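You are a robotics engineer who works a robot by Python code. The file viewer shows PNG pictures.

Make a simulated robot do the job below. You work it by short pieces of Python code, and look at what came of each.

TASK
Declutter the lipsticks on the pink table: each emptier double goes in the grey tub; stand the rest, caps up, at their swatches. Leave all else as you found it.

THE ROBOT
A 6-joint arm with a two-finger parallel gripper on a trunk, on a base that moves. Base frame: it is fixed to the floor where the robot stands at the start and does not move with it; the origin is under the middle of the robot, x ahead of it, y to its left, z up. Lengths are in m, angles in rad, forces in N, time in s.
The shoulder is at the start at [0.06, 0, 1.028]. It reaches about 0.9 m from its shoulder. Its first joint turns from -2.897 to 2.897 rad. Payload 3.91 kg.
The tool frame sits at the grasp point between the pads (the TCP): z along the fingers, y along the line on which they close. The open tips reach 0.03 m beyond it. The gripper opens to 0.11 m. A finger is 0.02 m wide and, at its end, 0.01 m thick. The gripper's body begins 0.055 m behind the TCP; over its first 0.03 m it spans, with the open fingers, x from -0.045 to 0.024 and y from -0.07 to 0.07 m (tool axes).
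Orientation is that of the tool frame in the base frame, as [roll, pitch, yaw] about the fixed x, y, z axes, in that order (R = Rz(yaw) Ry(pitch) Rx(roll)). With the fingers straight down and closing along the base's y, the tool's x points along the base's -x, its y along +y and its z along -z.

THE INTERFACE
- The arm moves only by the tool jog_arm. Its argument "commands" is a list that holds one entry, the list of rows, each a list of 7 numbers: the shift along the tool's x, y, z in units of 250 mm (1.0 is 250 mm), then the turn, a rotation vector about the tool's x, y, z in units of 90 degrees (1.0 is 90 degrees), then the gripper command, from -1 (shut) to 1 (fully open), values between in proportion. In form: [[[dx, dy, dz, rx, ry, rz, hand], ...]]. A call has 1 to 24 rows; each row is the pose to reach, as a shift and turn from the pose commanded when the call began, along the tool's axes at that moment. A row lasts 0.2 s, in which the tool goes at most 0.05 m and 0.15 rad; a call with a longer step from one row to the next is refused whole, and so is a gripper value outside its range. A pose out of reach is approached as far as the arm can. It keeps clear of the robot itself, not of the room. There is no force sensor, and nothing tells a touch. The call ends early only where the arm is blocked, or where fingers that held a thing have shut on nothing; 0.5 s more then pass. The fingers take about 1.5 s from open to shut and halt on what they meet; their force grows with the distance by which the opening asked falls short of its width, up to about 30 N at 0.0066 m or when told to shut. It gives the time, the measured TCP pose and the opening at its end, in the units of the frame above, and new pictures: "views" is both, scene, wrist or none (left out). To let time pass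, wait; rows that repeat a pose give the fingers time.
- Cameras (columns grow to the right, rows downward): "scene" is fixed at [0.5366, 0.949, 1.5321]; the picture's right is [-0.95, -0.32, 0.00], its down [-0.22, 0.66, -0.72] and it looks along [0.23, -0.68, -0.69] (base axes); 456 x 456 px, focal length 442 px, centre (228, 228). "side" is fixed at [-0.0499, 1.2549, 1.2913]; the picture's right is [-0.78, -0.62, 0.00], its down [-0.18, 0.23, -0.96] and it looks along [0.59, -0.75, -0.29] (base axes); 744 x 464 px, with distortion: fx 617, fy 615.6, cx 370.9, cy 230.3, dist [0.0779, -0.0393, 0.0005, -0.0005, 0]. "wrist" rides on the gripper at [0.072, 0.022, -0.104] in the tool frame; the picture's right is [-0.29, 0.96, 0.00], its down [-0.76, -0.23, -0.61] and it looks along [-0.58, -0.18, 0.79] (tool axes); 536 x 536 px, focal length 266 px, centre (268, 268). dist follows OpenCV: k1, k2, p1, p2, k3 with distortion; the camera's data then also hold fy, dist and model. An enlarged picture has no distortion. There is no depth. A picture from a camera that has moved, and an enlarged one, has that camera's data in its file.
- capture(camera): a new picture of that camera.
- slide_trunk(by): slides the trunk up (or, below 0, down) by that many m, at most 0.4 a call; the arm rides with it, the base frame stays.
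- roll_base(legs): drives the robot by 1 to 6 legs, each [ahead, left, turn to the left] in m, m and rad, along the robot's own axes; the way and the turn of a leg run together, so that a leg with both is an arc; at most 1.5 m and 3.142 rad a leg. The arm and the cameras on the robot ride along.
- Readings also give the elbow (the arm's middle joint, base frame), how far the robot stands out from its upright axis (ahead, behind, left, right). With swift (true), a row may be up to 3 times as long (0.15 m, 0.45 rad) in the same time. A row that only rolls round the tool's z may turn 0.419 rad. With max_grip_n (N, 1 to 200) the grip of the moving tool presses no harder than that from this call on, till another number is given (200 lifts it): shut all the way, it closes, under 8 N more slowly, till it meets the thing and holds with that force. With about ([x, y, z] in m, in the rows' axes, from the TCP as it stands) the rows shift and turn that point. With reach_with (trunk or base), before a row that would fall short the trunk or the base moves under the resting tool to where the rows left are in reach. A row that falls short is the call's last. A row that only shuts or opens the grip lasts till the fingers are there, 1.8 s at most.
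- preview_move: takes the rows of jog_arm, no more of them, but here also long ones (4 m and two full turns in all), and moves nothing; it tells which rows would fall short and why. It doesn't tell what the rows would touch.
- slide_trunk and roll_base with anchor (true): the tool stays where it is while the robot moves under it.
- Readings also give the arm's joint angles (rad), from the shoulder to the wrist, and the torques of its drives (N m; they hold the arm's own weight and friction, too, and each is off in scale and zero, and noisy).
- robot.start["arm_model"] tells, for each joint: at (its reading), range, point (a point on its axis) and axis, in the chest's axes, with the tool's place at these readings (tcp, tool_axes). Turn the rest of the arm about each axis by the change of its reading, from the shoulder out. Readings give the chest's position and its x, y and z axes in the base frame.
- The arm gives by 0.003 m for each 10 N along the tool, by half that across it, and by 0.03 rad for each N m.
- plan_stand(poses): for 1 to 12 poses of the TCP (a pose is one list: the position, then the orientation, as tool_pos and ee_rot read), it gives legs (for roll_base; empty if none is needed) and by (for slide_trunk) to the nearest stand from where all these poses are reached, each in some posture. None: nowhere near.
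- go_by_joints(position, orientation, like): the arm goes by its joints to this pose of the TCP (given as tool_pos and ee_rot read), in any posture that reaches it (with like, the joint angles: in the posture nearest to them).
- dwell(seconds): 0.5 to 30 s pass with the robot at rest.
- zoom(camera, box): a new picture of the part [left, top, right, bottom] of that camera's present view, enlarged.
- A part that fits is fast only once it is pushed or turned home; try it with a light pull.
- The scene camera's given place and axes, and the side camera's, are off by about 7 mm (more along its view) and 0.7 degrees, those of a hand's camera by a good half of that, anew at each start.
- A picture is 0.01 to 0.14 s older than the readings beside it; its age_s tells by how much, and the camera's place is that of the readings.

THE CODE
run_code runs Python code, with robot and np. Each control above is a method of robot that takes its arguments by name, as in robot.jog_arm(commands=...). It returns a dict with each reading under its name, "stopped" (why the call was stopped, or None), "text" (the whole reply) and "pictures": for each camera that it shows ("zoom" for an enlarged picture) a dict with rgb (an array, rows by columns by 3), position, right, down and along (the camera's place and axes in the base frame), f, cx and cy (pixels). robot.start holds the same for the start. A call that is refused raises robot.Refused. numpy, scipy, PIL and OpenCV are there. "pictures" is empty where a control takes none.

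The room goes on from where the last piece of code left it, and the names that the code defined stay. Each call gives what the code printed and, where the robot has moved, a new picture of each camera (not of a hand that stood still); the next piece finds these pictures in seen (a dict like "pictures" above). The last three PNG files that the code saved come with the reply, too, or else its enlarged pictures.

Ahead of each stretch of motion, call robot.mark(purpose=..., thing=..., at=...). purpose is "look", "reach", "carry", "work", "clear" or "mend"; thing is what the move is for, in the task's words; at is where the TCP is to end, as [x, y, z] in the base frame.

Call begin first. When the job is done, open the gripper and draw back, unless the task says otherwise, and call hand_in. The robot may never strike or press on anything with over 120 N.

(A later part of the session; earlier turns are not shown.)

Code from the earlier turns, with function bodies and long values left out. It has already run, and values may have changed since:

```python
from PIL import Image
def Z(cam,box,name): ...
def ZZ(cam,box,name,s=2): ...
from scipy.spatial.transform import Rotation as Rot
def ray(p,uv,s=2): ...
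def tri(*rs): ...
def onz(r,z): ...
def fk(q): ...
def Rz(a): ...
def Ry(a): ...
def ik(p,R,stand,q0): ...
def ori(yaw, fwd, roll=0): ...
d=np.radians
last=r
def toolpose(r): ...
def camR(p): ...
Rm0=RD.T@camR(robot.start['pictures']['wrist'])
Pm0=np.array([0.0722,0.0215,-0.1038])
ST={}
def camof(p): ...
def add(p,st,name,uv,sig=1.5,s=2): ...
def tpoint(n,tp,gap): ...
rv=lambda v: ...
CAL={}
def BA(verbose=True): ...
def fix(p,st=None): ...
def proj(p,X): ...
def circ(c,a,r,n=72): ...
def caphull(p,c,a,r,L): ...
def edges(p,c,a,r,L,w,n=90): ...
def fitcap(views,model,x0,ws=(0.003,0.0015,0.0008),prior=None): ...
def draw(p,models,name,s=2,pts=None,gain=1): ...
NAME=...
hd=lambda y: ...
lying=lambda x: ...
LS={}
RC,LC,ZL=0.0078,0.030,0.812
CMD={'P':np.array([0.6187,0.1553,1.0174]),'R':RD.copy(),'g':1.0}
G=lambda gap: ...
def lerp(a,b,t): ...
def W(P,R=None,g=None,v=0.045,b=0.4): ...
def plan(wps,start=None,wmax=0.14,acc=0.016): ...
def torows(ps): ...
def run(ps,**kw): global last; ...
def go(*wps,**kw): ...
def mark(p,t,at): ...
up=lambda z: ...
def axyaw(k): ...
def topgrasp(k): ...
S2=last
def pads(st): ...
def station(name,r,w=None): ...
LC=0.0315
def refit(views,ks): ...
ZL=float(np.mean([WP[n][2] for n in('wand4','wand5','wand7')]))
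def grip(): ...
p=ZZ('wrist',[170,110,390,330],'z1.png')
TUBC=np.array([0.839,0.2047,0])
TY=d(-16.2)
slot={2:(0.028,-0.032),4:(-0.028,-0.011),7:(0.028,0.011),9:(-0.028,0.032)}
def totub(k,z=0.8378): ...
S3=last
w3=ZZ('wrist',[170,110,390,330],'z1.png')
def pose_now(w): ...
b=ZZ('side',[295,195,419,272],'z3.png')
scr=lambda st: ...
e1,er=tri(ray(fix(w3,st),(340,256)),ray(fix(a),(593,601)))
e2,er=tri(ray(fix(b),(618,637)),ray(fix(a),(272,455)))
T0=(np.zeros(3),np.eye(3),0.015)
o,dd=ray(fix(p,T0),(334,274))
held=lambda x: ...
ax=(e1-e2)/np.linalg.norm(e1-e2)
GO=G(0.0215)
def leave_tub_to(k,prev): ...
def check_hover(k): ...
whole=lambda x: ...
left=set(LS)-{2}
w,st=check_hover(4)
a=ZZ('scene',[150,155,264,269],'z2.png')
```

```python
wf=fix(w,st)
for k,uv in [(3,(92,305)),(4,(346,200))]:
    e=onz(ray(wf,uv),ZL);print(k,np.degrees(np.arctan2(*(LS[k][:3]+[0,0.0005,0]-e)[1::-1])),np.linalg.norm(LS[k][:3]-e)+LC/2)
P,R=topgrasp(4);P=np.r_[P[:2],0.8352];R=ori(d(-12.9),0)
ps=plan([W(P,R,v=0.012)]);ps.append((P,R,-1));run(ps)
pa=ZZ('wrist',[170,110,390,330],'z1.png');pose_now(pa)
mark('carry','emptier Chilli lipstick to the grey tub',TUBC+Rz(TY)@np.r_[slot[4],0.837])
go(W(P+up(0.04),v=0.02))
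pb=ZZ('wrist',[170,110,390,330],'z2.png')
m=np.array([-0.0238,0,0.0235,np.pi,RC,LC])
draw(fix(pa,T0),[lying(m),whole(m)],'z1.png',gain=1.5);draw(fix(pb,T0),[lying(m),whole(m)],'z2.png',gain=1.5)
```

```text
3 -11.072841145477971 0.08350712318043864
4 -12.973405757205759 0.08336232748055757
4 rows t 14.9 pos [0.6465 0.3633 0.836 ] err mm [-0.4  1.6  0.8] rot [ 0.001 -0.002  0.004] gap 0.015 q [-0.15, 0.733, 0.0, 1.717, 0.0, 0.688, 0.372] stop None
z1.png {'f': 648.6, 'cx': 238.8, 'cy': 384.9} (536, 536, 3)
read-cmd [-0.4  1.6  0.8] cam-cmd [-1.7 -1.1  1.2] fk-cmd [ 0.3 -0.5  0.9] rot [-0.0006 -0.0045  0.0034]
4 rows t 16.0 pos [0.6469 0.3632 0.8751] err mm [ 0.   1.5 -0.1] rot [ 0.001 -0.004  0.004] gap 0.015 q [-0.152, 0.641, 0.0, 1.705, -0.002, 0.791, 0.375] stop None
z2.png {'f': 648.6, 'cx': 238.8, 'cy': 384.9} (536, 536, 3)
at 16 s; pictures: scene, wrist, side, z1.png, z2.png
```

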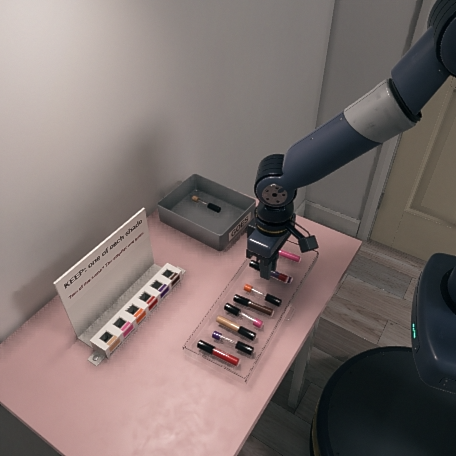

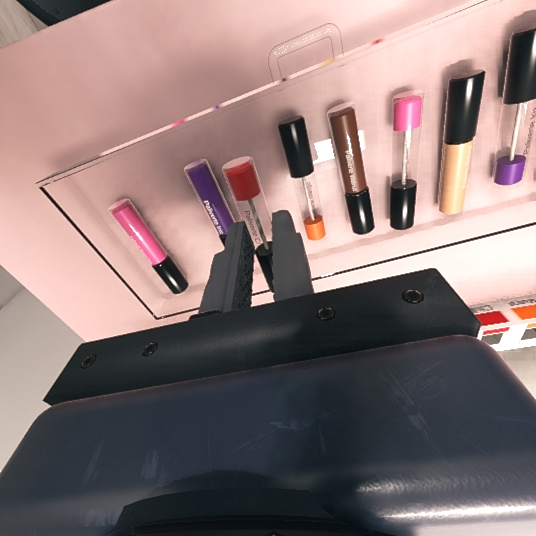

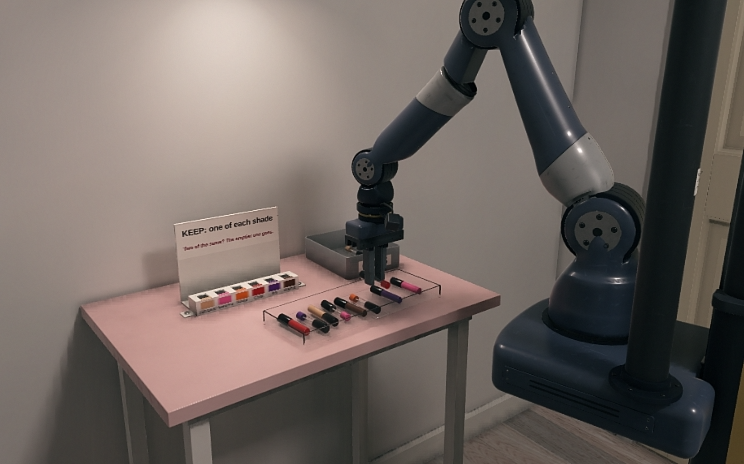

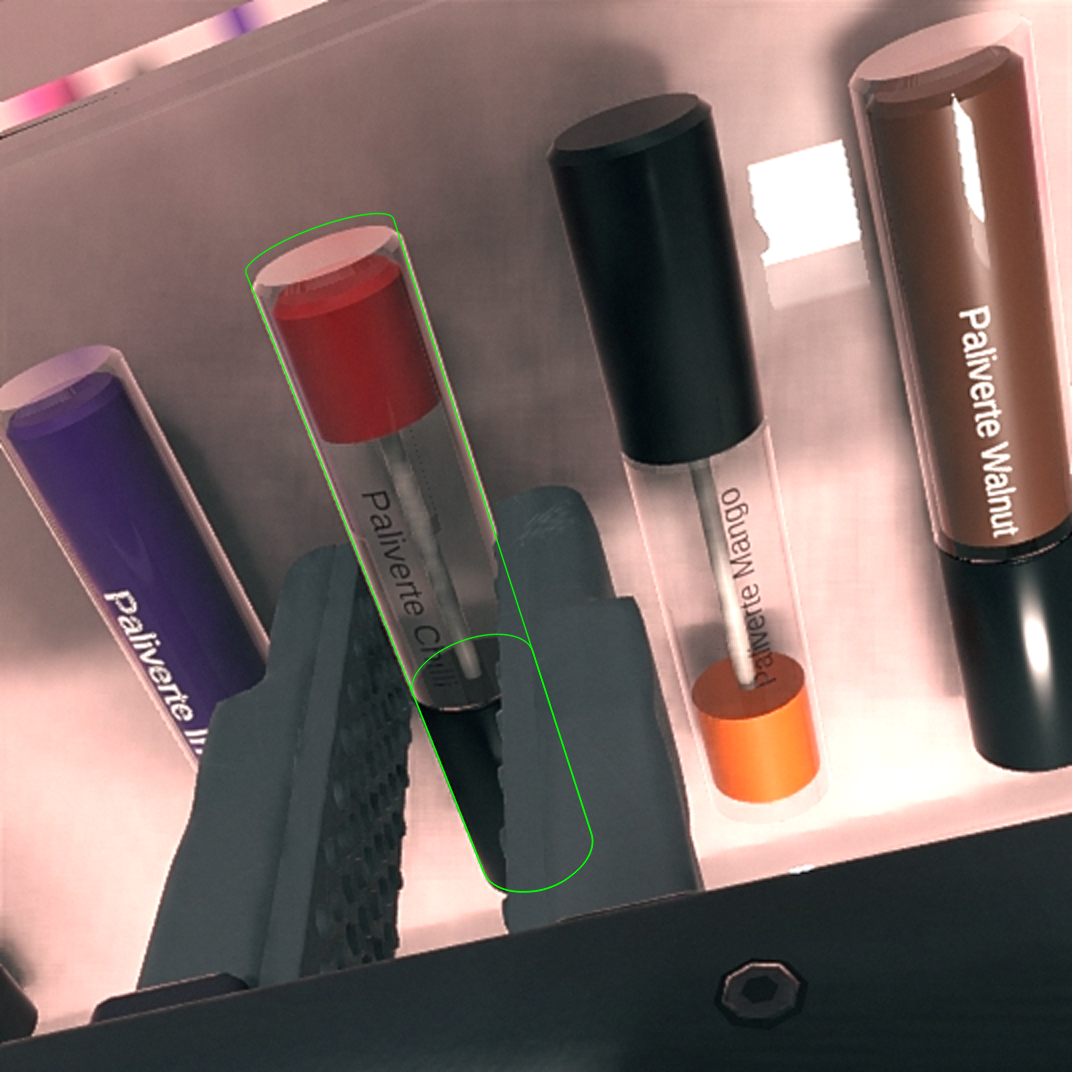

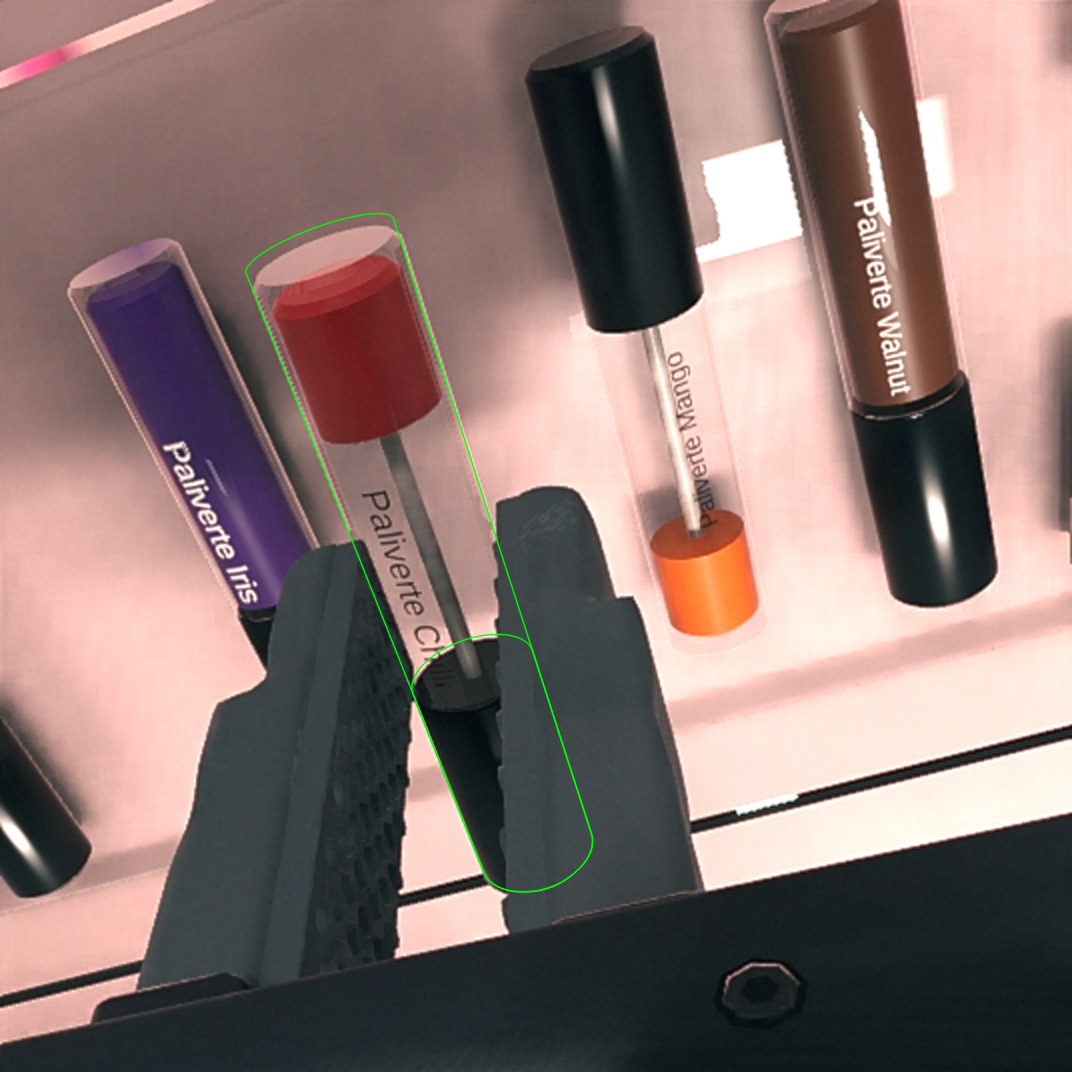

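```python
k=4;T=TUBC+Rz(TY)@np.r_[slot[k],0.8365];P=CMD['P']
go(W(np.r_[P[:2],0.915],v=0.035,b=0.8),W(np.r_[T[:2],0.915],ori(TY,0)),W(T+up(0.01),v=0.03))
pb=ZZ('wrist',[170,110,390,330],'z1.png');st=pose_now(pb)
draw(fix(pb,T0),[lying(m),whole(m)],'z1.png',gain=1.5)
```

```text
10 rows t 18.3 pos [0.8084 0.2024 0.8463] err mm [-0.6  0.5 -0.2] rot [-0.003  0.002 -0.001] gap 0.015 q [0.168, 1.035, 0.0, 1.037, -0.003, 1.07, 0.115] stop None
z1.png {'f': 648.6, 'cx': 238.8, 'cy': 384.9} (536, 536, 3)
read-cmd [-0.6  0.5 -0.2] cam-cmd [-0.2  0.3 -0.8] fk-cmd [-0.9  0.3  0.9] rot [-0.0018  0.0029 -0.001 ]
at 18 s; pictures: scene, wrist, side, z1.png
```

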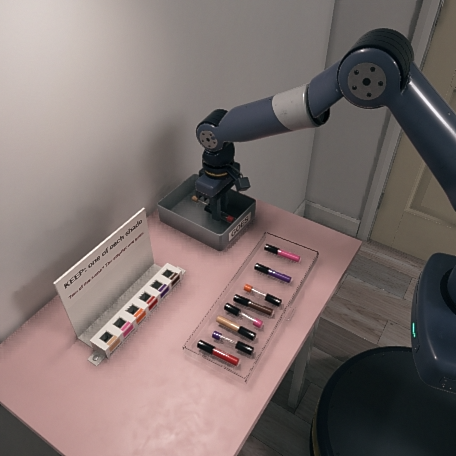

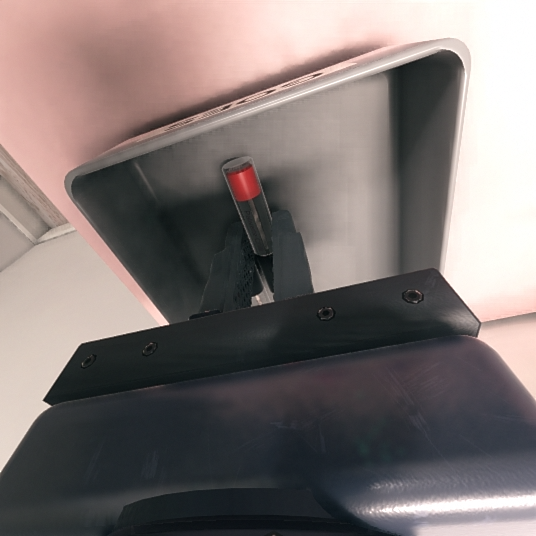

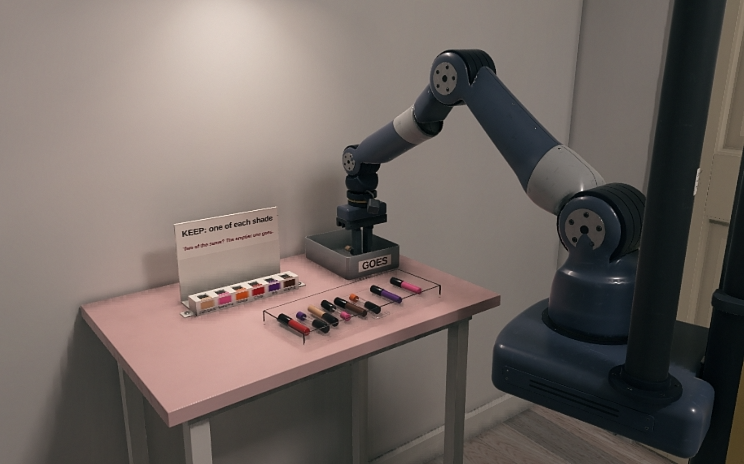

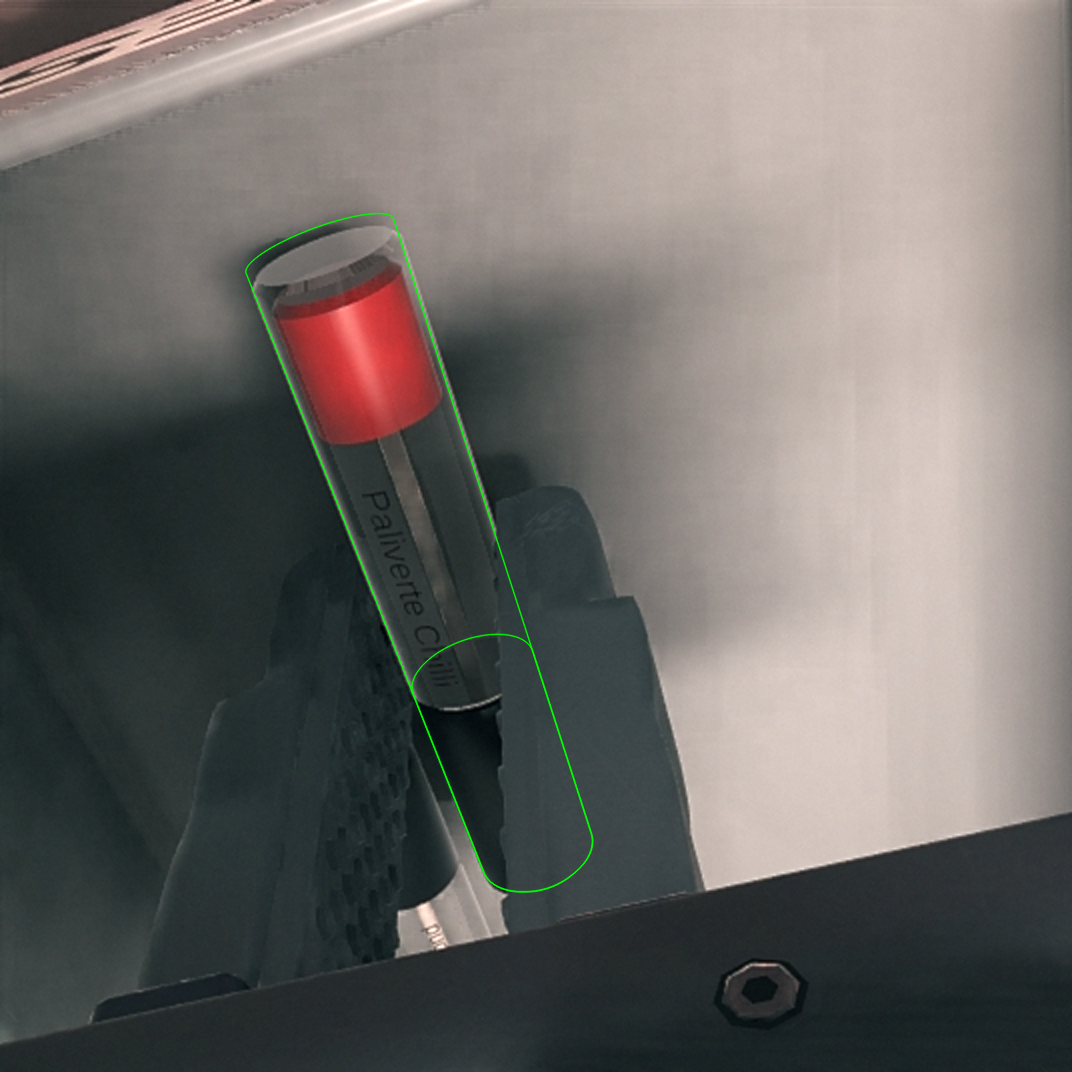

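```python
go(W(T+up(0.0003),v=0.008))
left-={4};LS[7][3]=d(-15.0)
leave_tub_to(7,4);w,st=check_hover(7)
a=ZZ('scene',[150,155,264,269],'z2.png')
```

```text
2 rows t 18.9 pos [0.8091 0.2028 0.8368] err mm [0.1 0.9 0. ] rot [-0.003  0.004 -0.001] gap 0.015 q [0.168, 1.052, 0.0, 1.037, -0.003, 1.054, 0.115] stop None
1 rows t 19.5 pos [0.8091 0.2026 0.8372] err mm [0.1 0.7 0.4] rot [-0.003  0.004 -0.001] gap 0.0212 q [0.168, 1.052, 0.0, 1.035, -0.003, 1.056, 0.115] stop None
13 rows t 22.4 pos [0.6695 0.4544 0.8558] err mm [-0.8  0.5 -0.4] rot [-0.003  0.002 -0.002] gap 0.0212 q [-0.344, 0.768, 0.0, 1.546, -0.002, 0.829, 0.609] stop None
z1.png {'f': 648.6, 'cx': 238.8, 'cy': 384.9} (536, 536, 3)
read-cmd [-0.8  0.5 -0.4] cam-cmd [-0.1  1.3 -1.1] fk-cmd [-0.3 -0.2  0.5] rot [-0.004   0.0029 -0.0027]
seen - model mm [-0.3608  0.5649] [38] 0.050120442748741535 in tool [-0.0251  0.0003  0.0442]
z2.png {'f': 1766.1, 'cx': 312.0, 'cy': 292.0} (456, 456, 3)
at 22 s; pictures: scene, wrist, side, z1.png, z2.png
```

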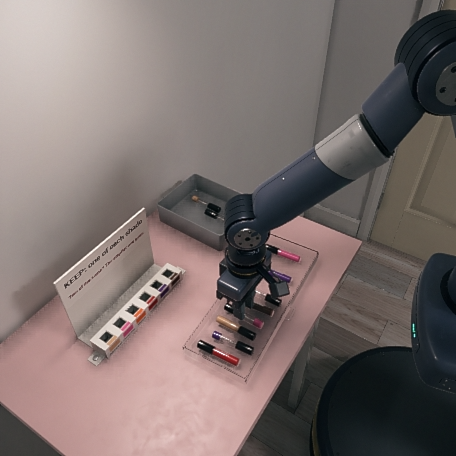

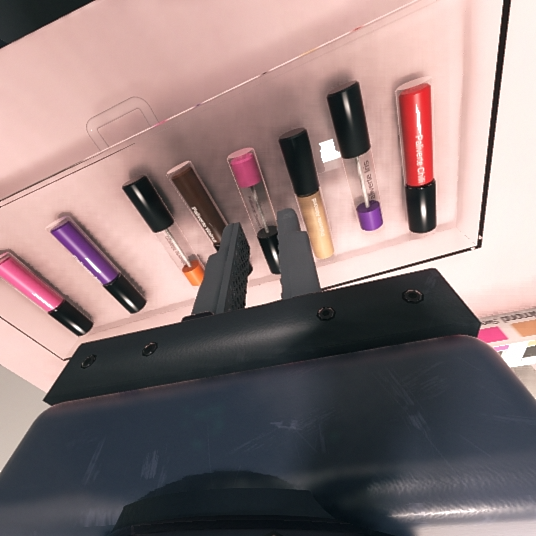

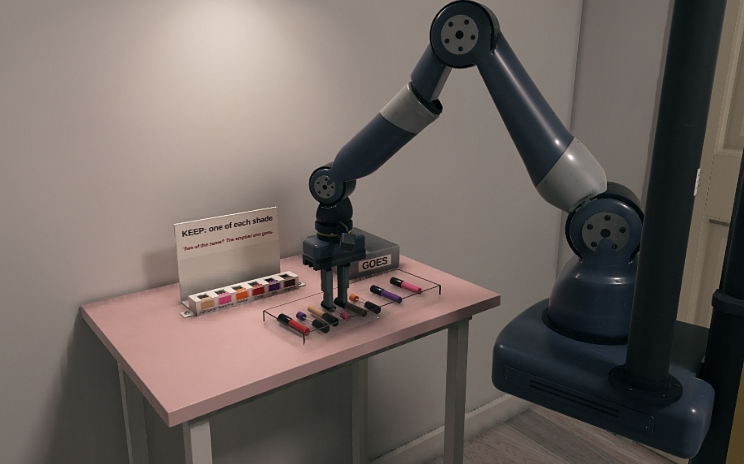

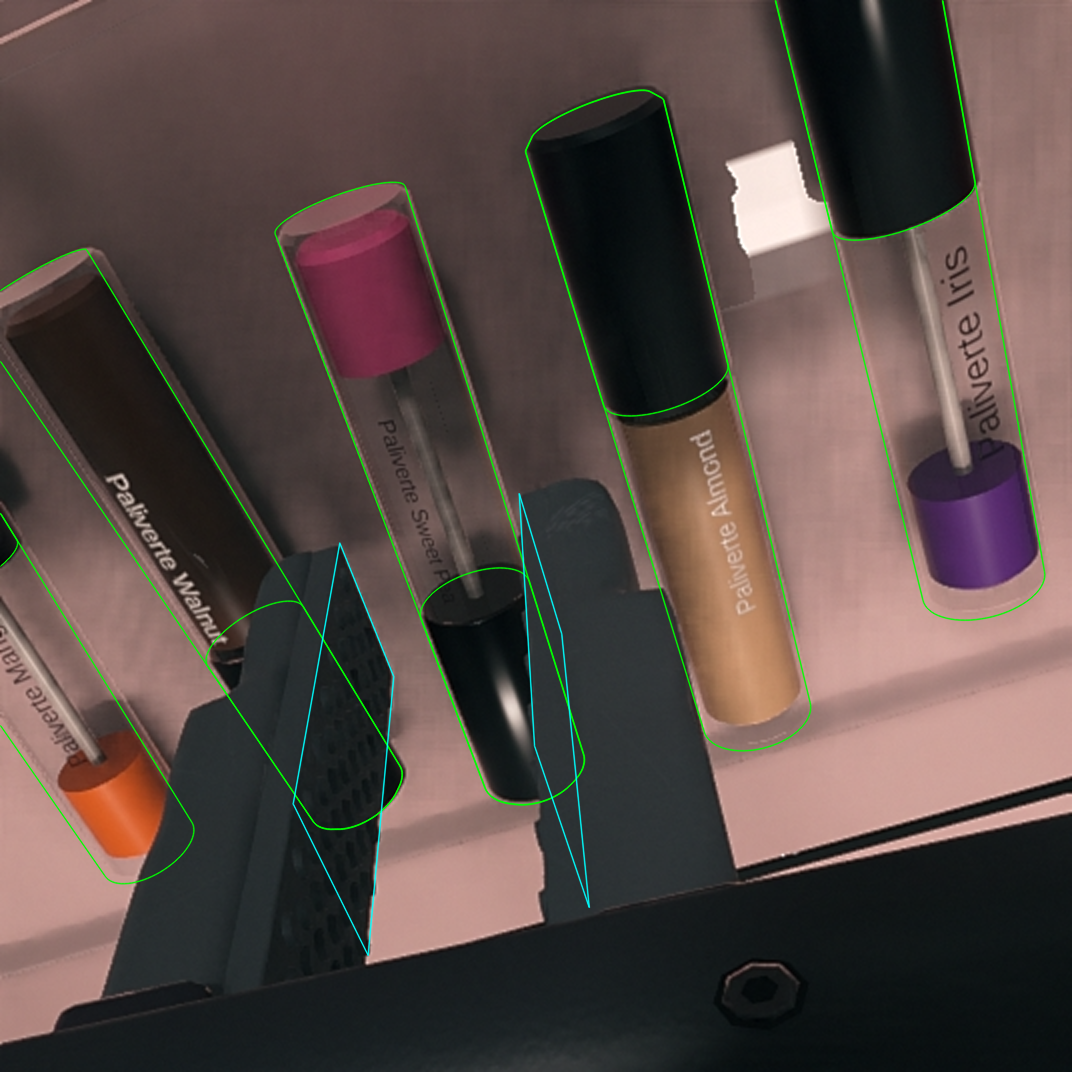

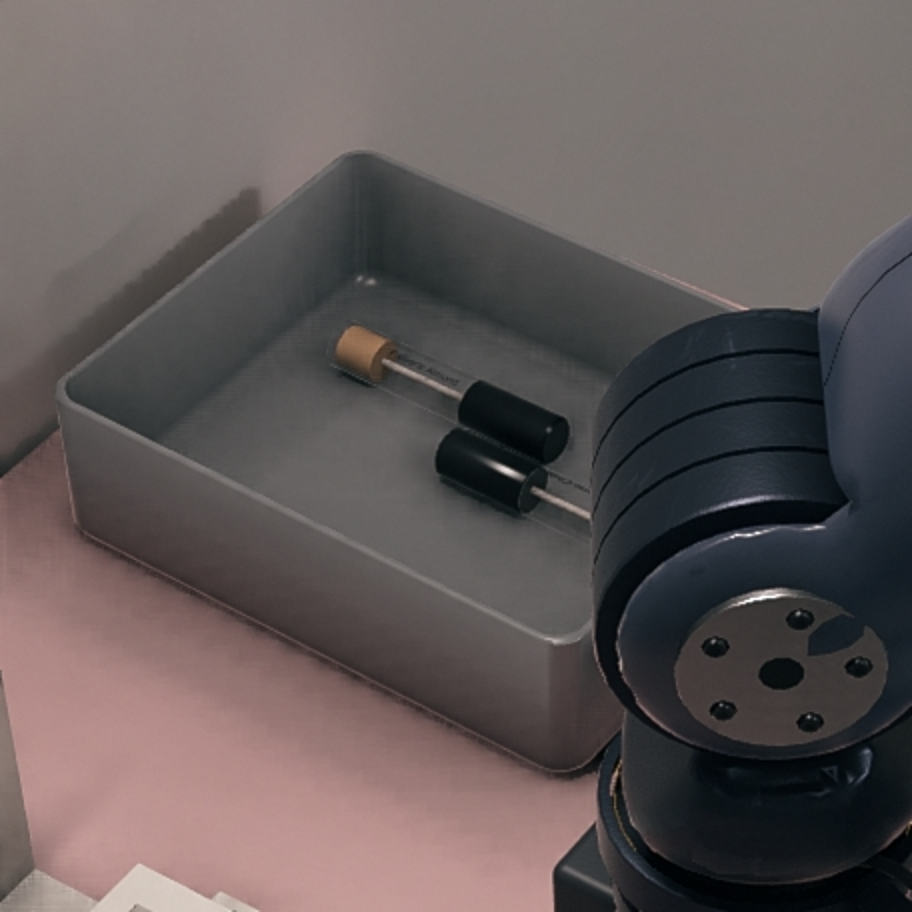

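```python
ST['S4']=st;w4a=w;w4b=ZZ('wrist',[446,290,536,380],'z3.png');w4c=ZZ('wrist',[310,60,510,260],'z0.png');w4d=ZZ('wrist',[0,150,210,360],'z0.png')
def grab_top(k,dy=0):
    P,R=topgrasp(k);P=np.r_[P[:2],0.8352]+R[:,1]*dy
    ps=plan([W(P,R,v=0.012)]);ps.append((P,R,-1));r=run(ps)
    assert 0.0135<r['finger_gap']<0.017
grab_top(7,0.0003)
pa=ZZ('wrist',[170,110,390,330],'z1.png')
totub(7,0.8368)
pb=ZZ('wrist',[170,110,390,330],'z2.png')
Image.fromarray(np.hstack([pa['rgb'],pb['rgb']])).save('z1.png')
import os;os.remove('z0.png');os.remove('z2.png')
```

```text
z3.png {'f': 1585.5, 'cx': -1060.1, 'cy': -131.0} (536, 536, 3)
z0.png {'f': 713.5, 'cx': -112.6, 'cy': 557.4} (536, 536, 3)
z0.png {'f': 679.5, 'cx': 684.0, 'cy': 301.2} (536, 536, 3)
4 rows t 24.3 pos [0.6719 0.4548 0.8359] err mm [1.5 0.6 0.7] rot [-0.005  0.002 -0.003] gap 0.0149 q [-0.346, 0.815, 0.0, 1.545, -0.005, 0.787, 0.613] stop None
z1.png {'f': 648.6, 'cx': 238.8, 'cy': 384.9} (536, 536, 3)
14 rows t 27.6 pos [0.8695 0.2088 0.8363] err mm [ 0.5  1.3 -0.5] rot [-0.003  0.002  0.001] gap 0.0149 q [0.145, 1.213, 0.0, 0.698, -0.003, 1.229, 0.138] stop None
z2.png {'f': 648.6, 'cx': 238.8, 'cy': 384.9} (536, 536, 3)
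at 28 s; pictures: scene, wrist, side, z3.png, z1.png
```

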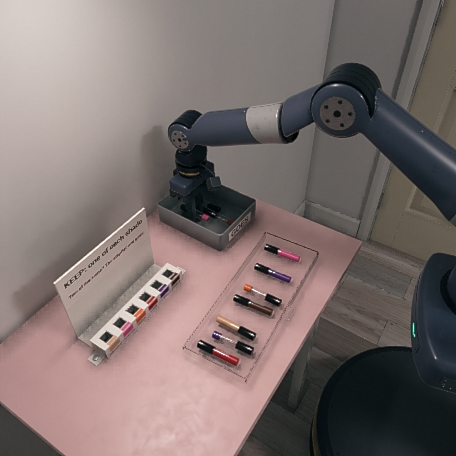

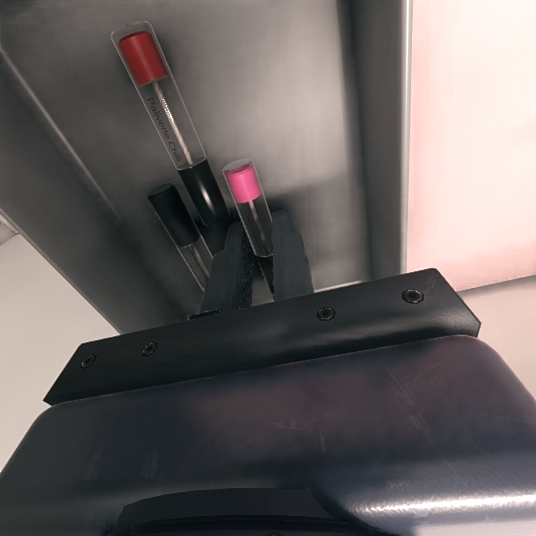

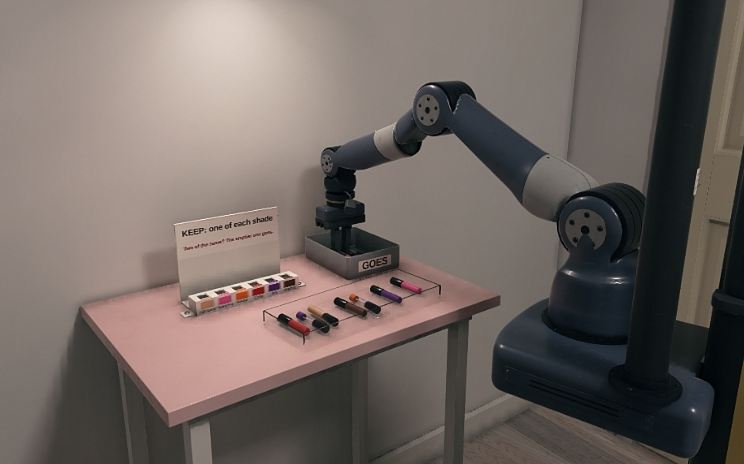

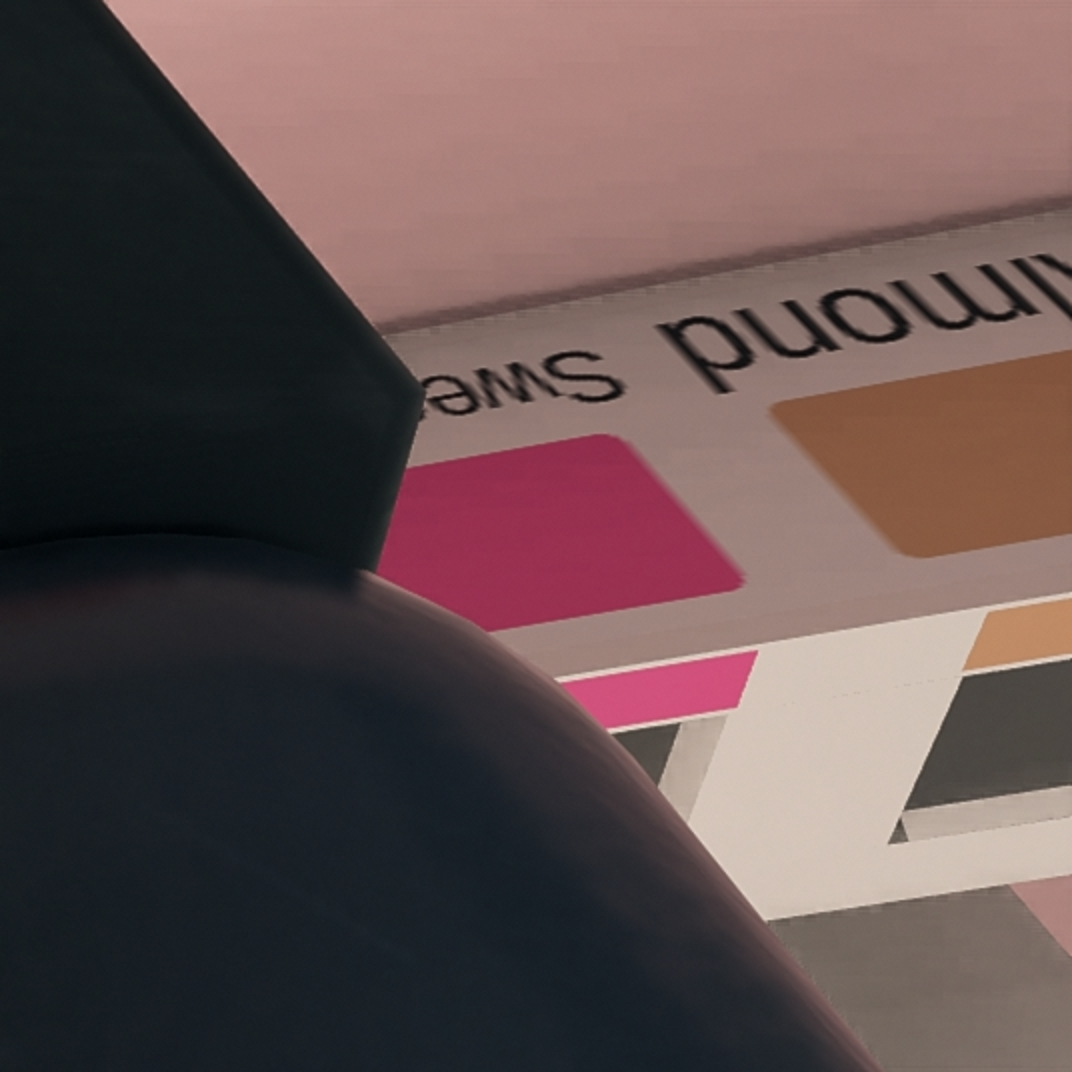

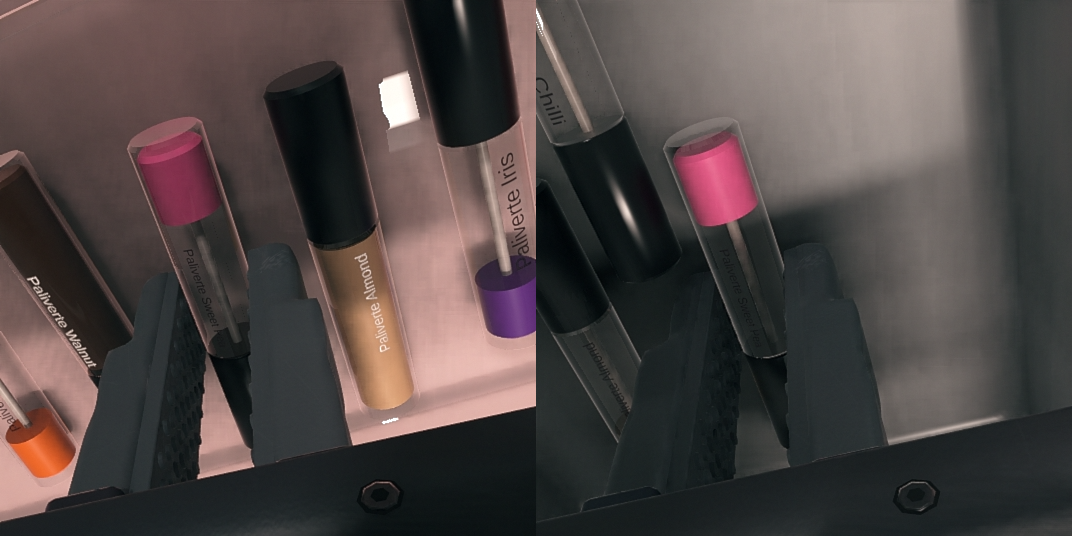

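```python
left-={7}
leave_tub_to(9,7);w,st=check_hover(9);ST['S5']=st;w5a=w
```

```text
1 rows t 28.2 pos [0.8692 0.2092 0.8359] err mm [ 0.2  1.7 -0.9] rot [-0.005  0.003  0.001] gap 0.0211 q [0.143, 1.213, 0.0, 0.7, -0.003, 1.229, 0.14] stop None
14 rows t 31.5 pos [0.6706 0.519  0.8563] err mm [-0.1  1.3  0.1] rot [ 0.001  0.001 -0.001] gap 0.0211 q [-0.468, 0.819, 0.0, 1.449, -0.002, 0.876, 0.625] stop None
z1.png {'f': 648.6, 'cx': 238.8, 'cy': 384.9} (536, 536, 3)
read-cmd [-0.1  1.3  0.1] cam-cmd [-0.5 -0.5 -0.8] fk-cmd [-0.7 -0.6 -0.9] rot [-0.0035  0.0005 -0.0017]
seen - model mm [-0.1356 -0.8458] [14] 0.05082295190325741 in tool [ 0.0246 -0.0008  0.044 ]
at 31 s; pictures: scene, wrist, side, z1.png
```

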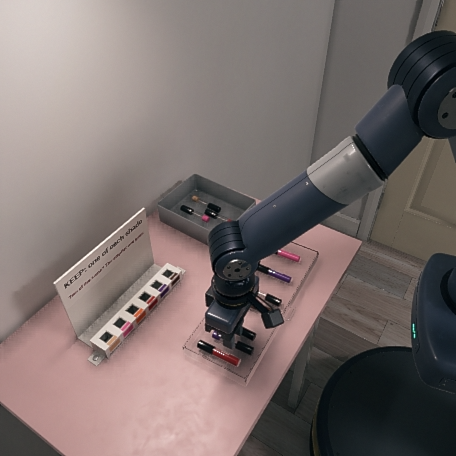

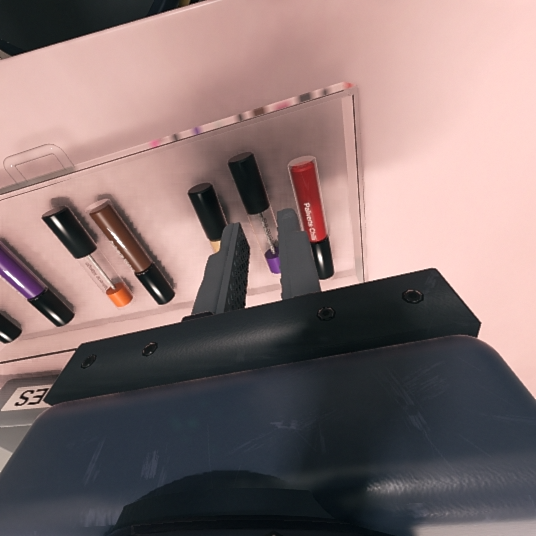

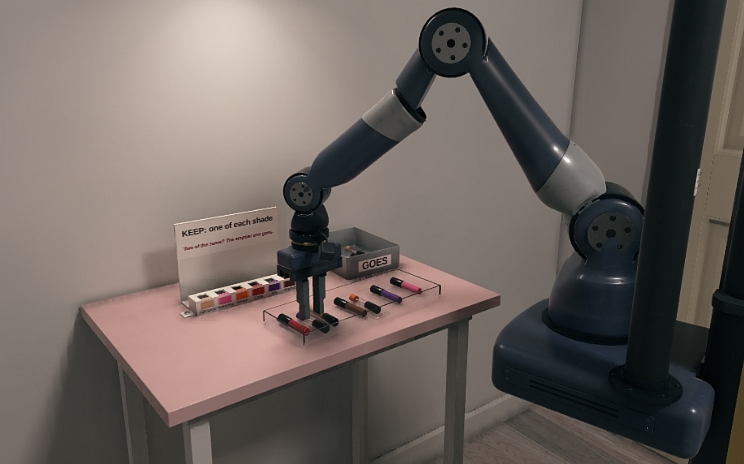

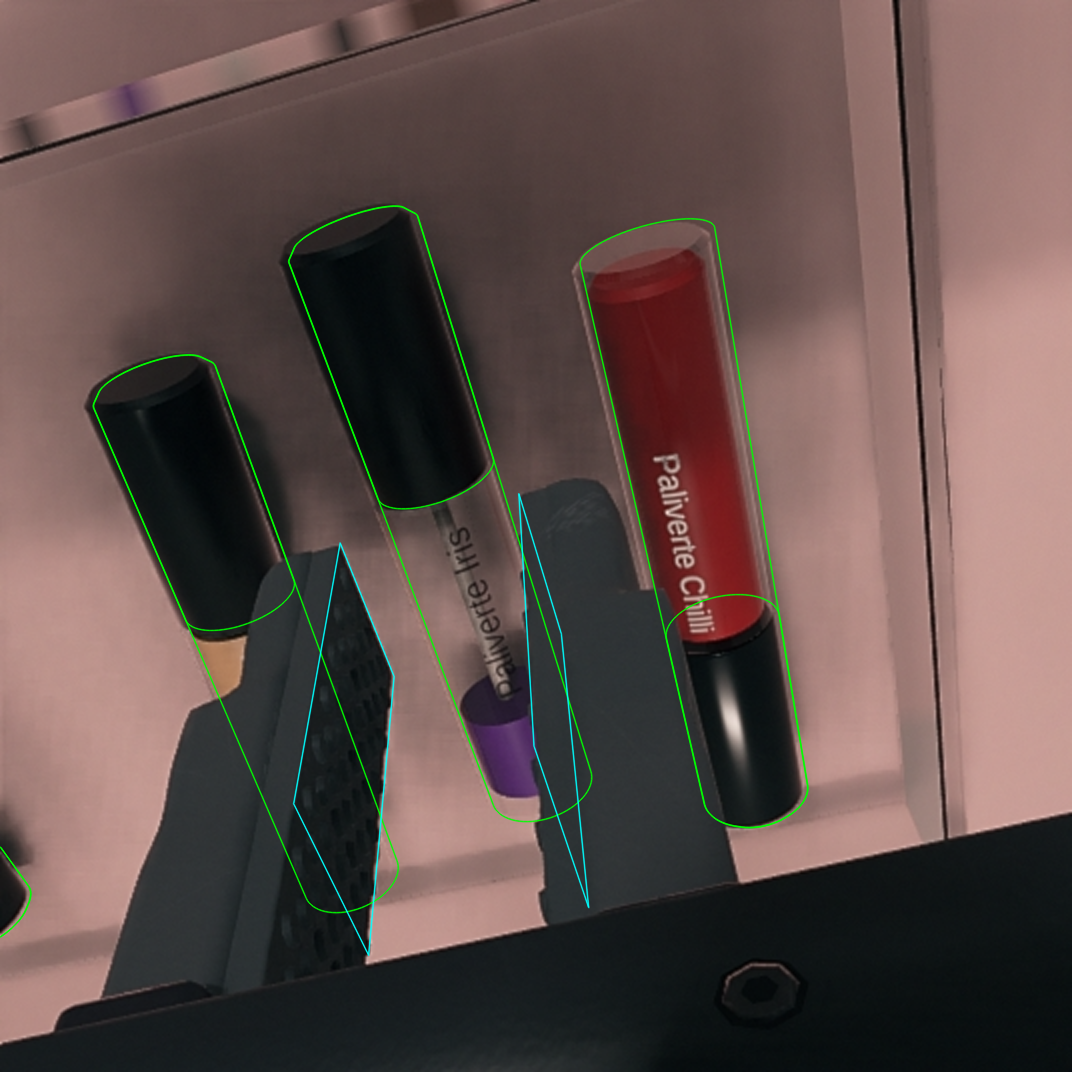

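```python
g5b=ZZ('side',[250,248,374,325],'z2.png');draw(g5b,[],'z2.png',gain=2)
w5b=ZZ('wrist',[0,170,190,360],'z0.png');os.remove('z0.png')
grab_top(9,-0.0005)
pa=robot.zoom(camera='wrist',box=[170,110,390,330])['pictures']['zoom']
totub(9,0.8370)
pb=robot.zoom(camera='wrist',box=[170,110,390,330])['pictures']['zoom']
Image.fromarray(np.hstack([pa['rgb'],pb['rgb']])).save('z1.png')
```

```text
z2.png {'f': 3698.4, 'cx': 723.9, 'cy': -106.1} (462, 744, 3)
z0.png {'f': 751.0, 'cx': 756.0, 'cy': 276.5} (536, 536, 3)
4 rows t 33.0 pos [0.6703 0.517  0.8345] err mm [-0.3 -0.2 -0.7] rot [-0.004  0.003 -0.002] gap 0.0148 q [-0.468, 0.859, 0.0, 1.45, -0.003, 0.834, 0.625] stop None
14 rows t 36.2 pos [0.8215 0.2437 0.8374] err mm [0.5 0.5 0.4] rot [-0.004  0.006 -0.001] gap 0.0148 q [0.096, 1.072, 0.0, 0.995, -0.003, 1.077, 0.19] stop None
at 36 s; pictures: scene, wrist, side, z2.png, z1.png
```

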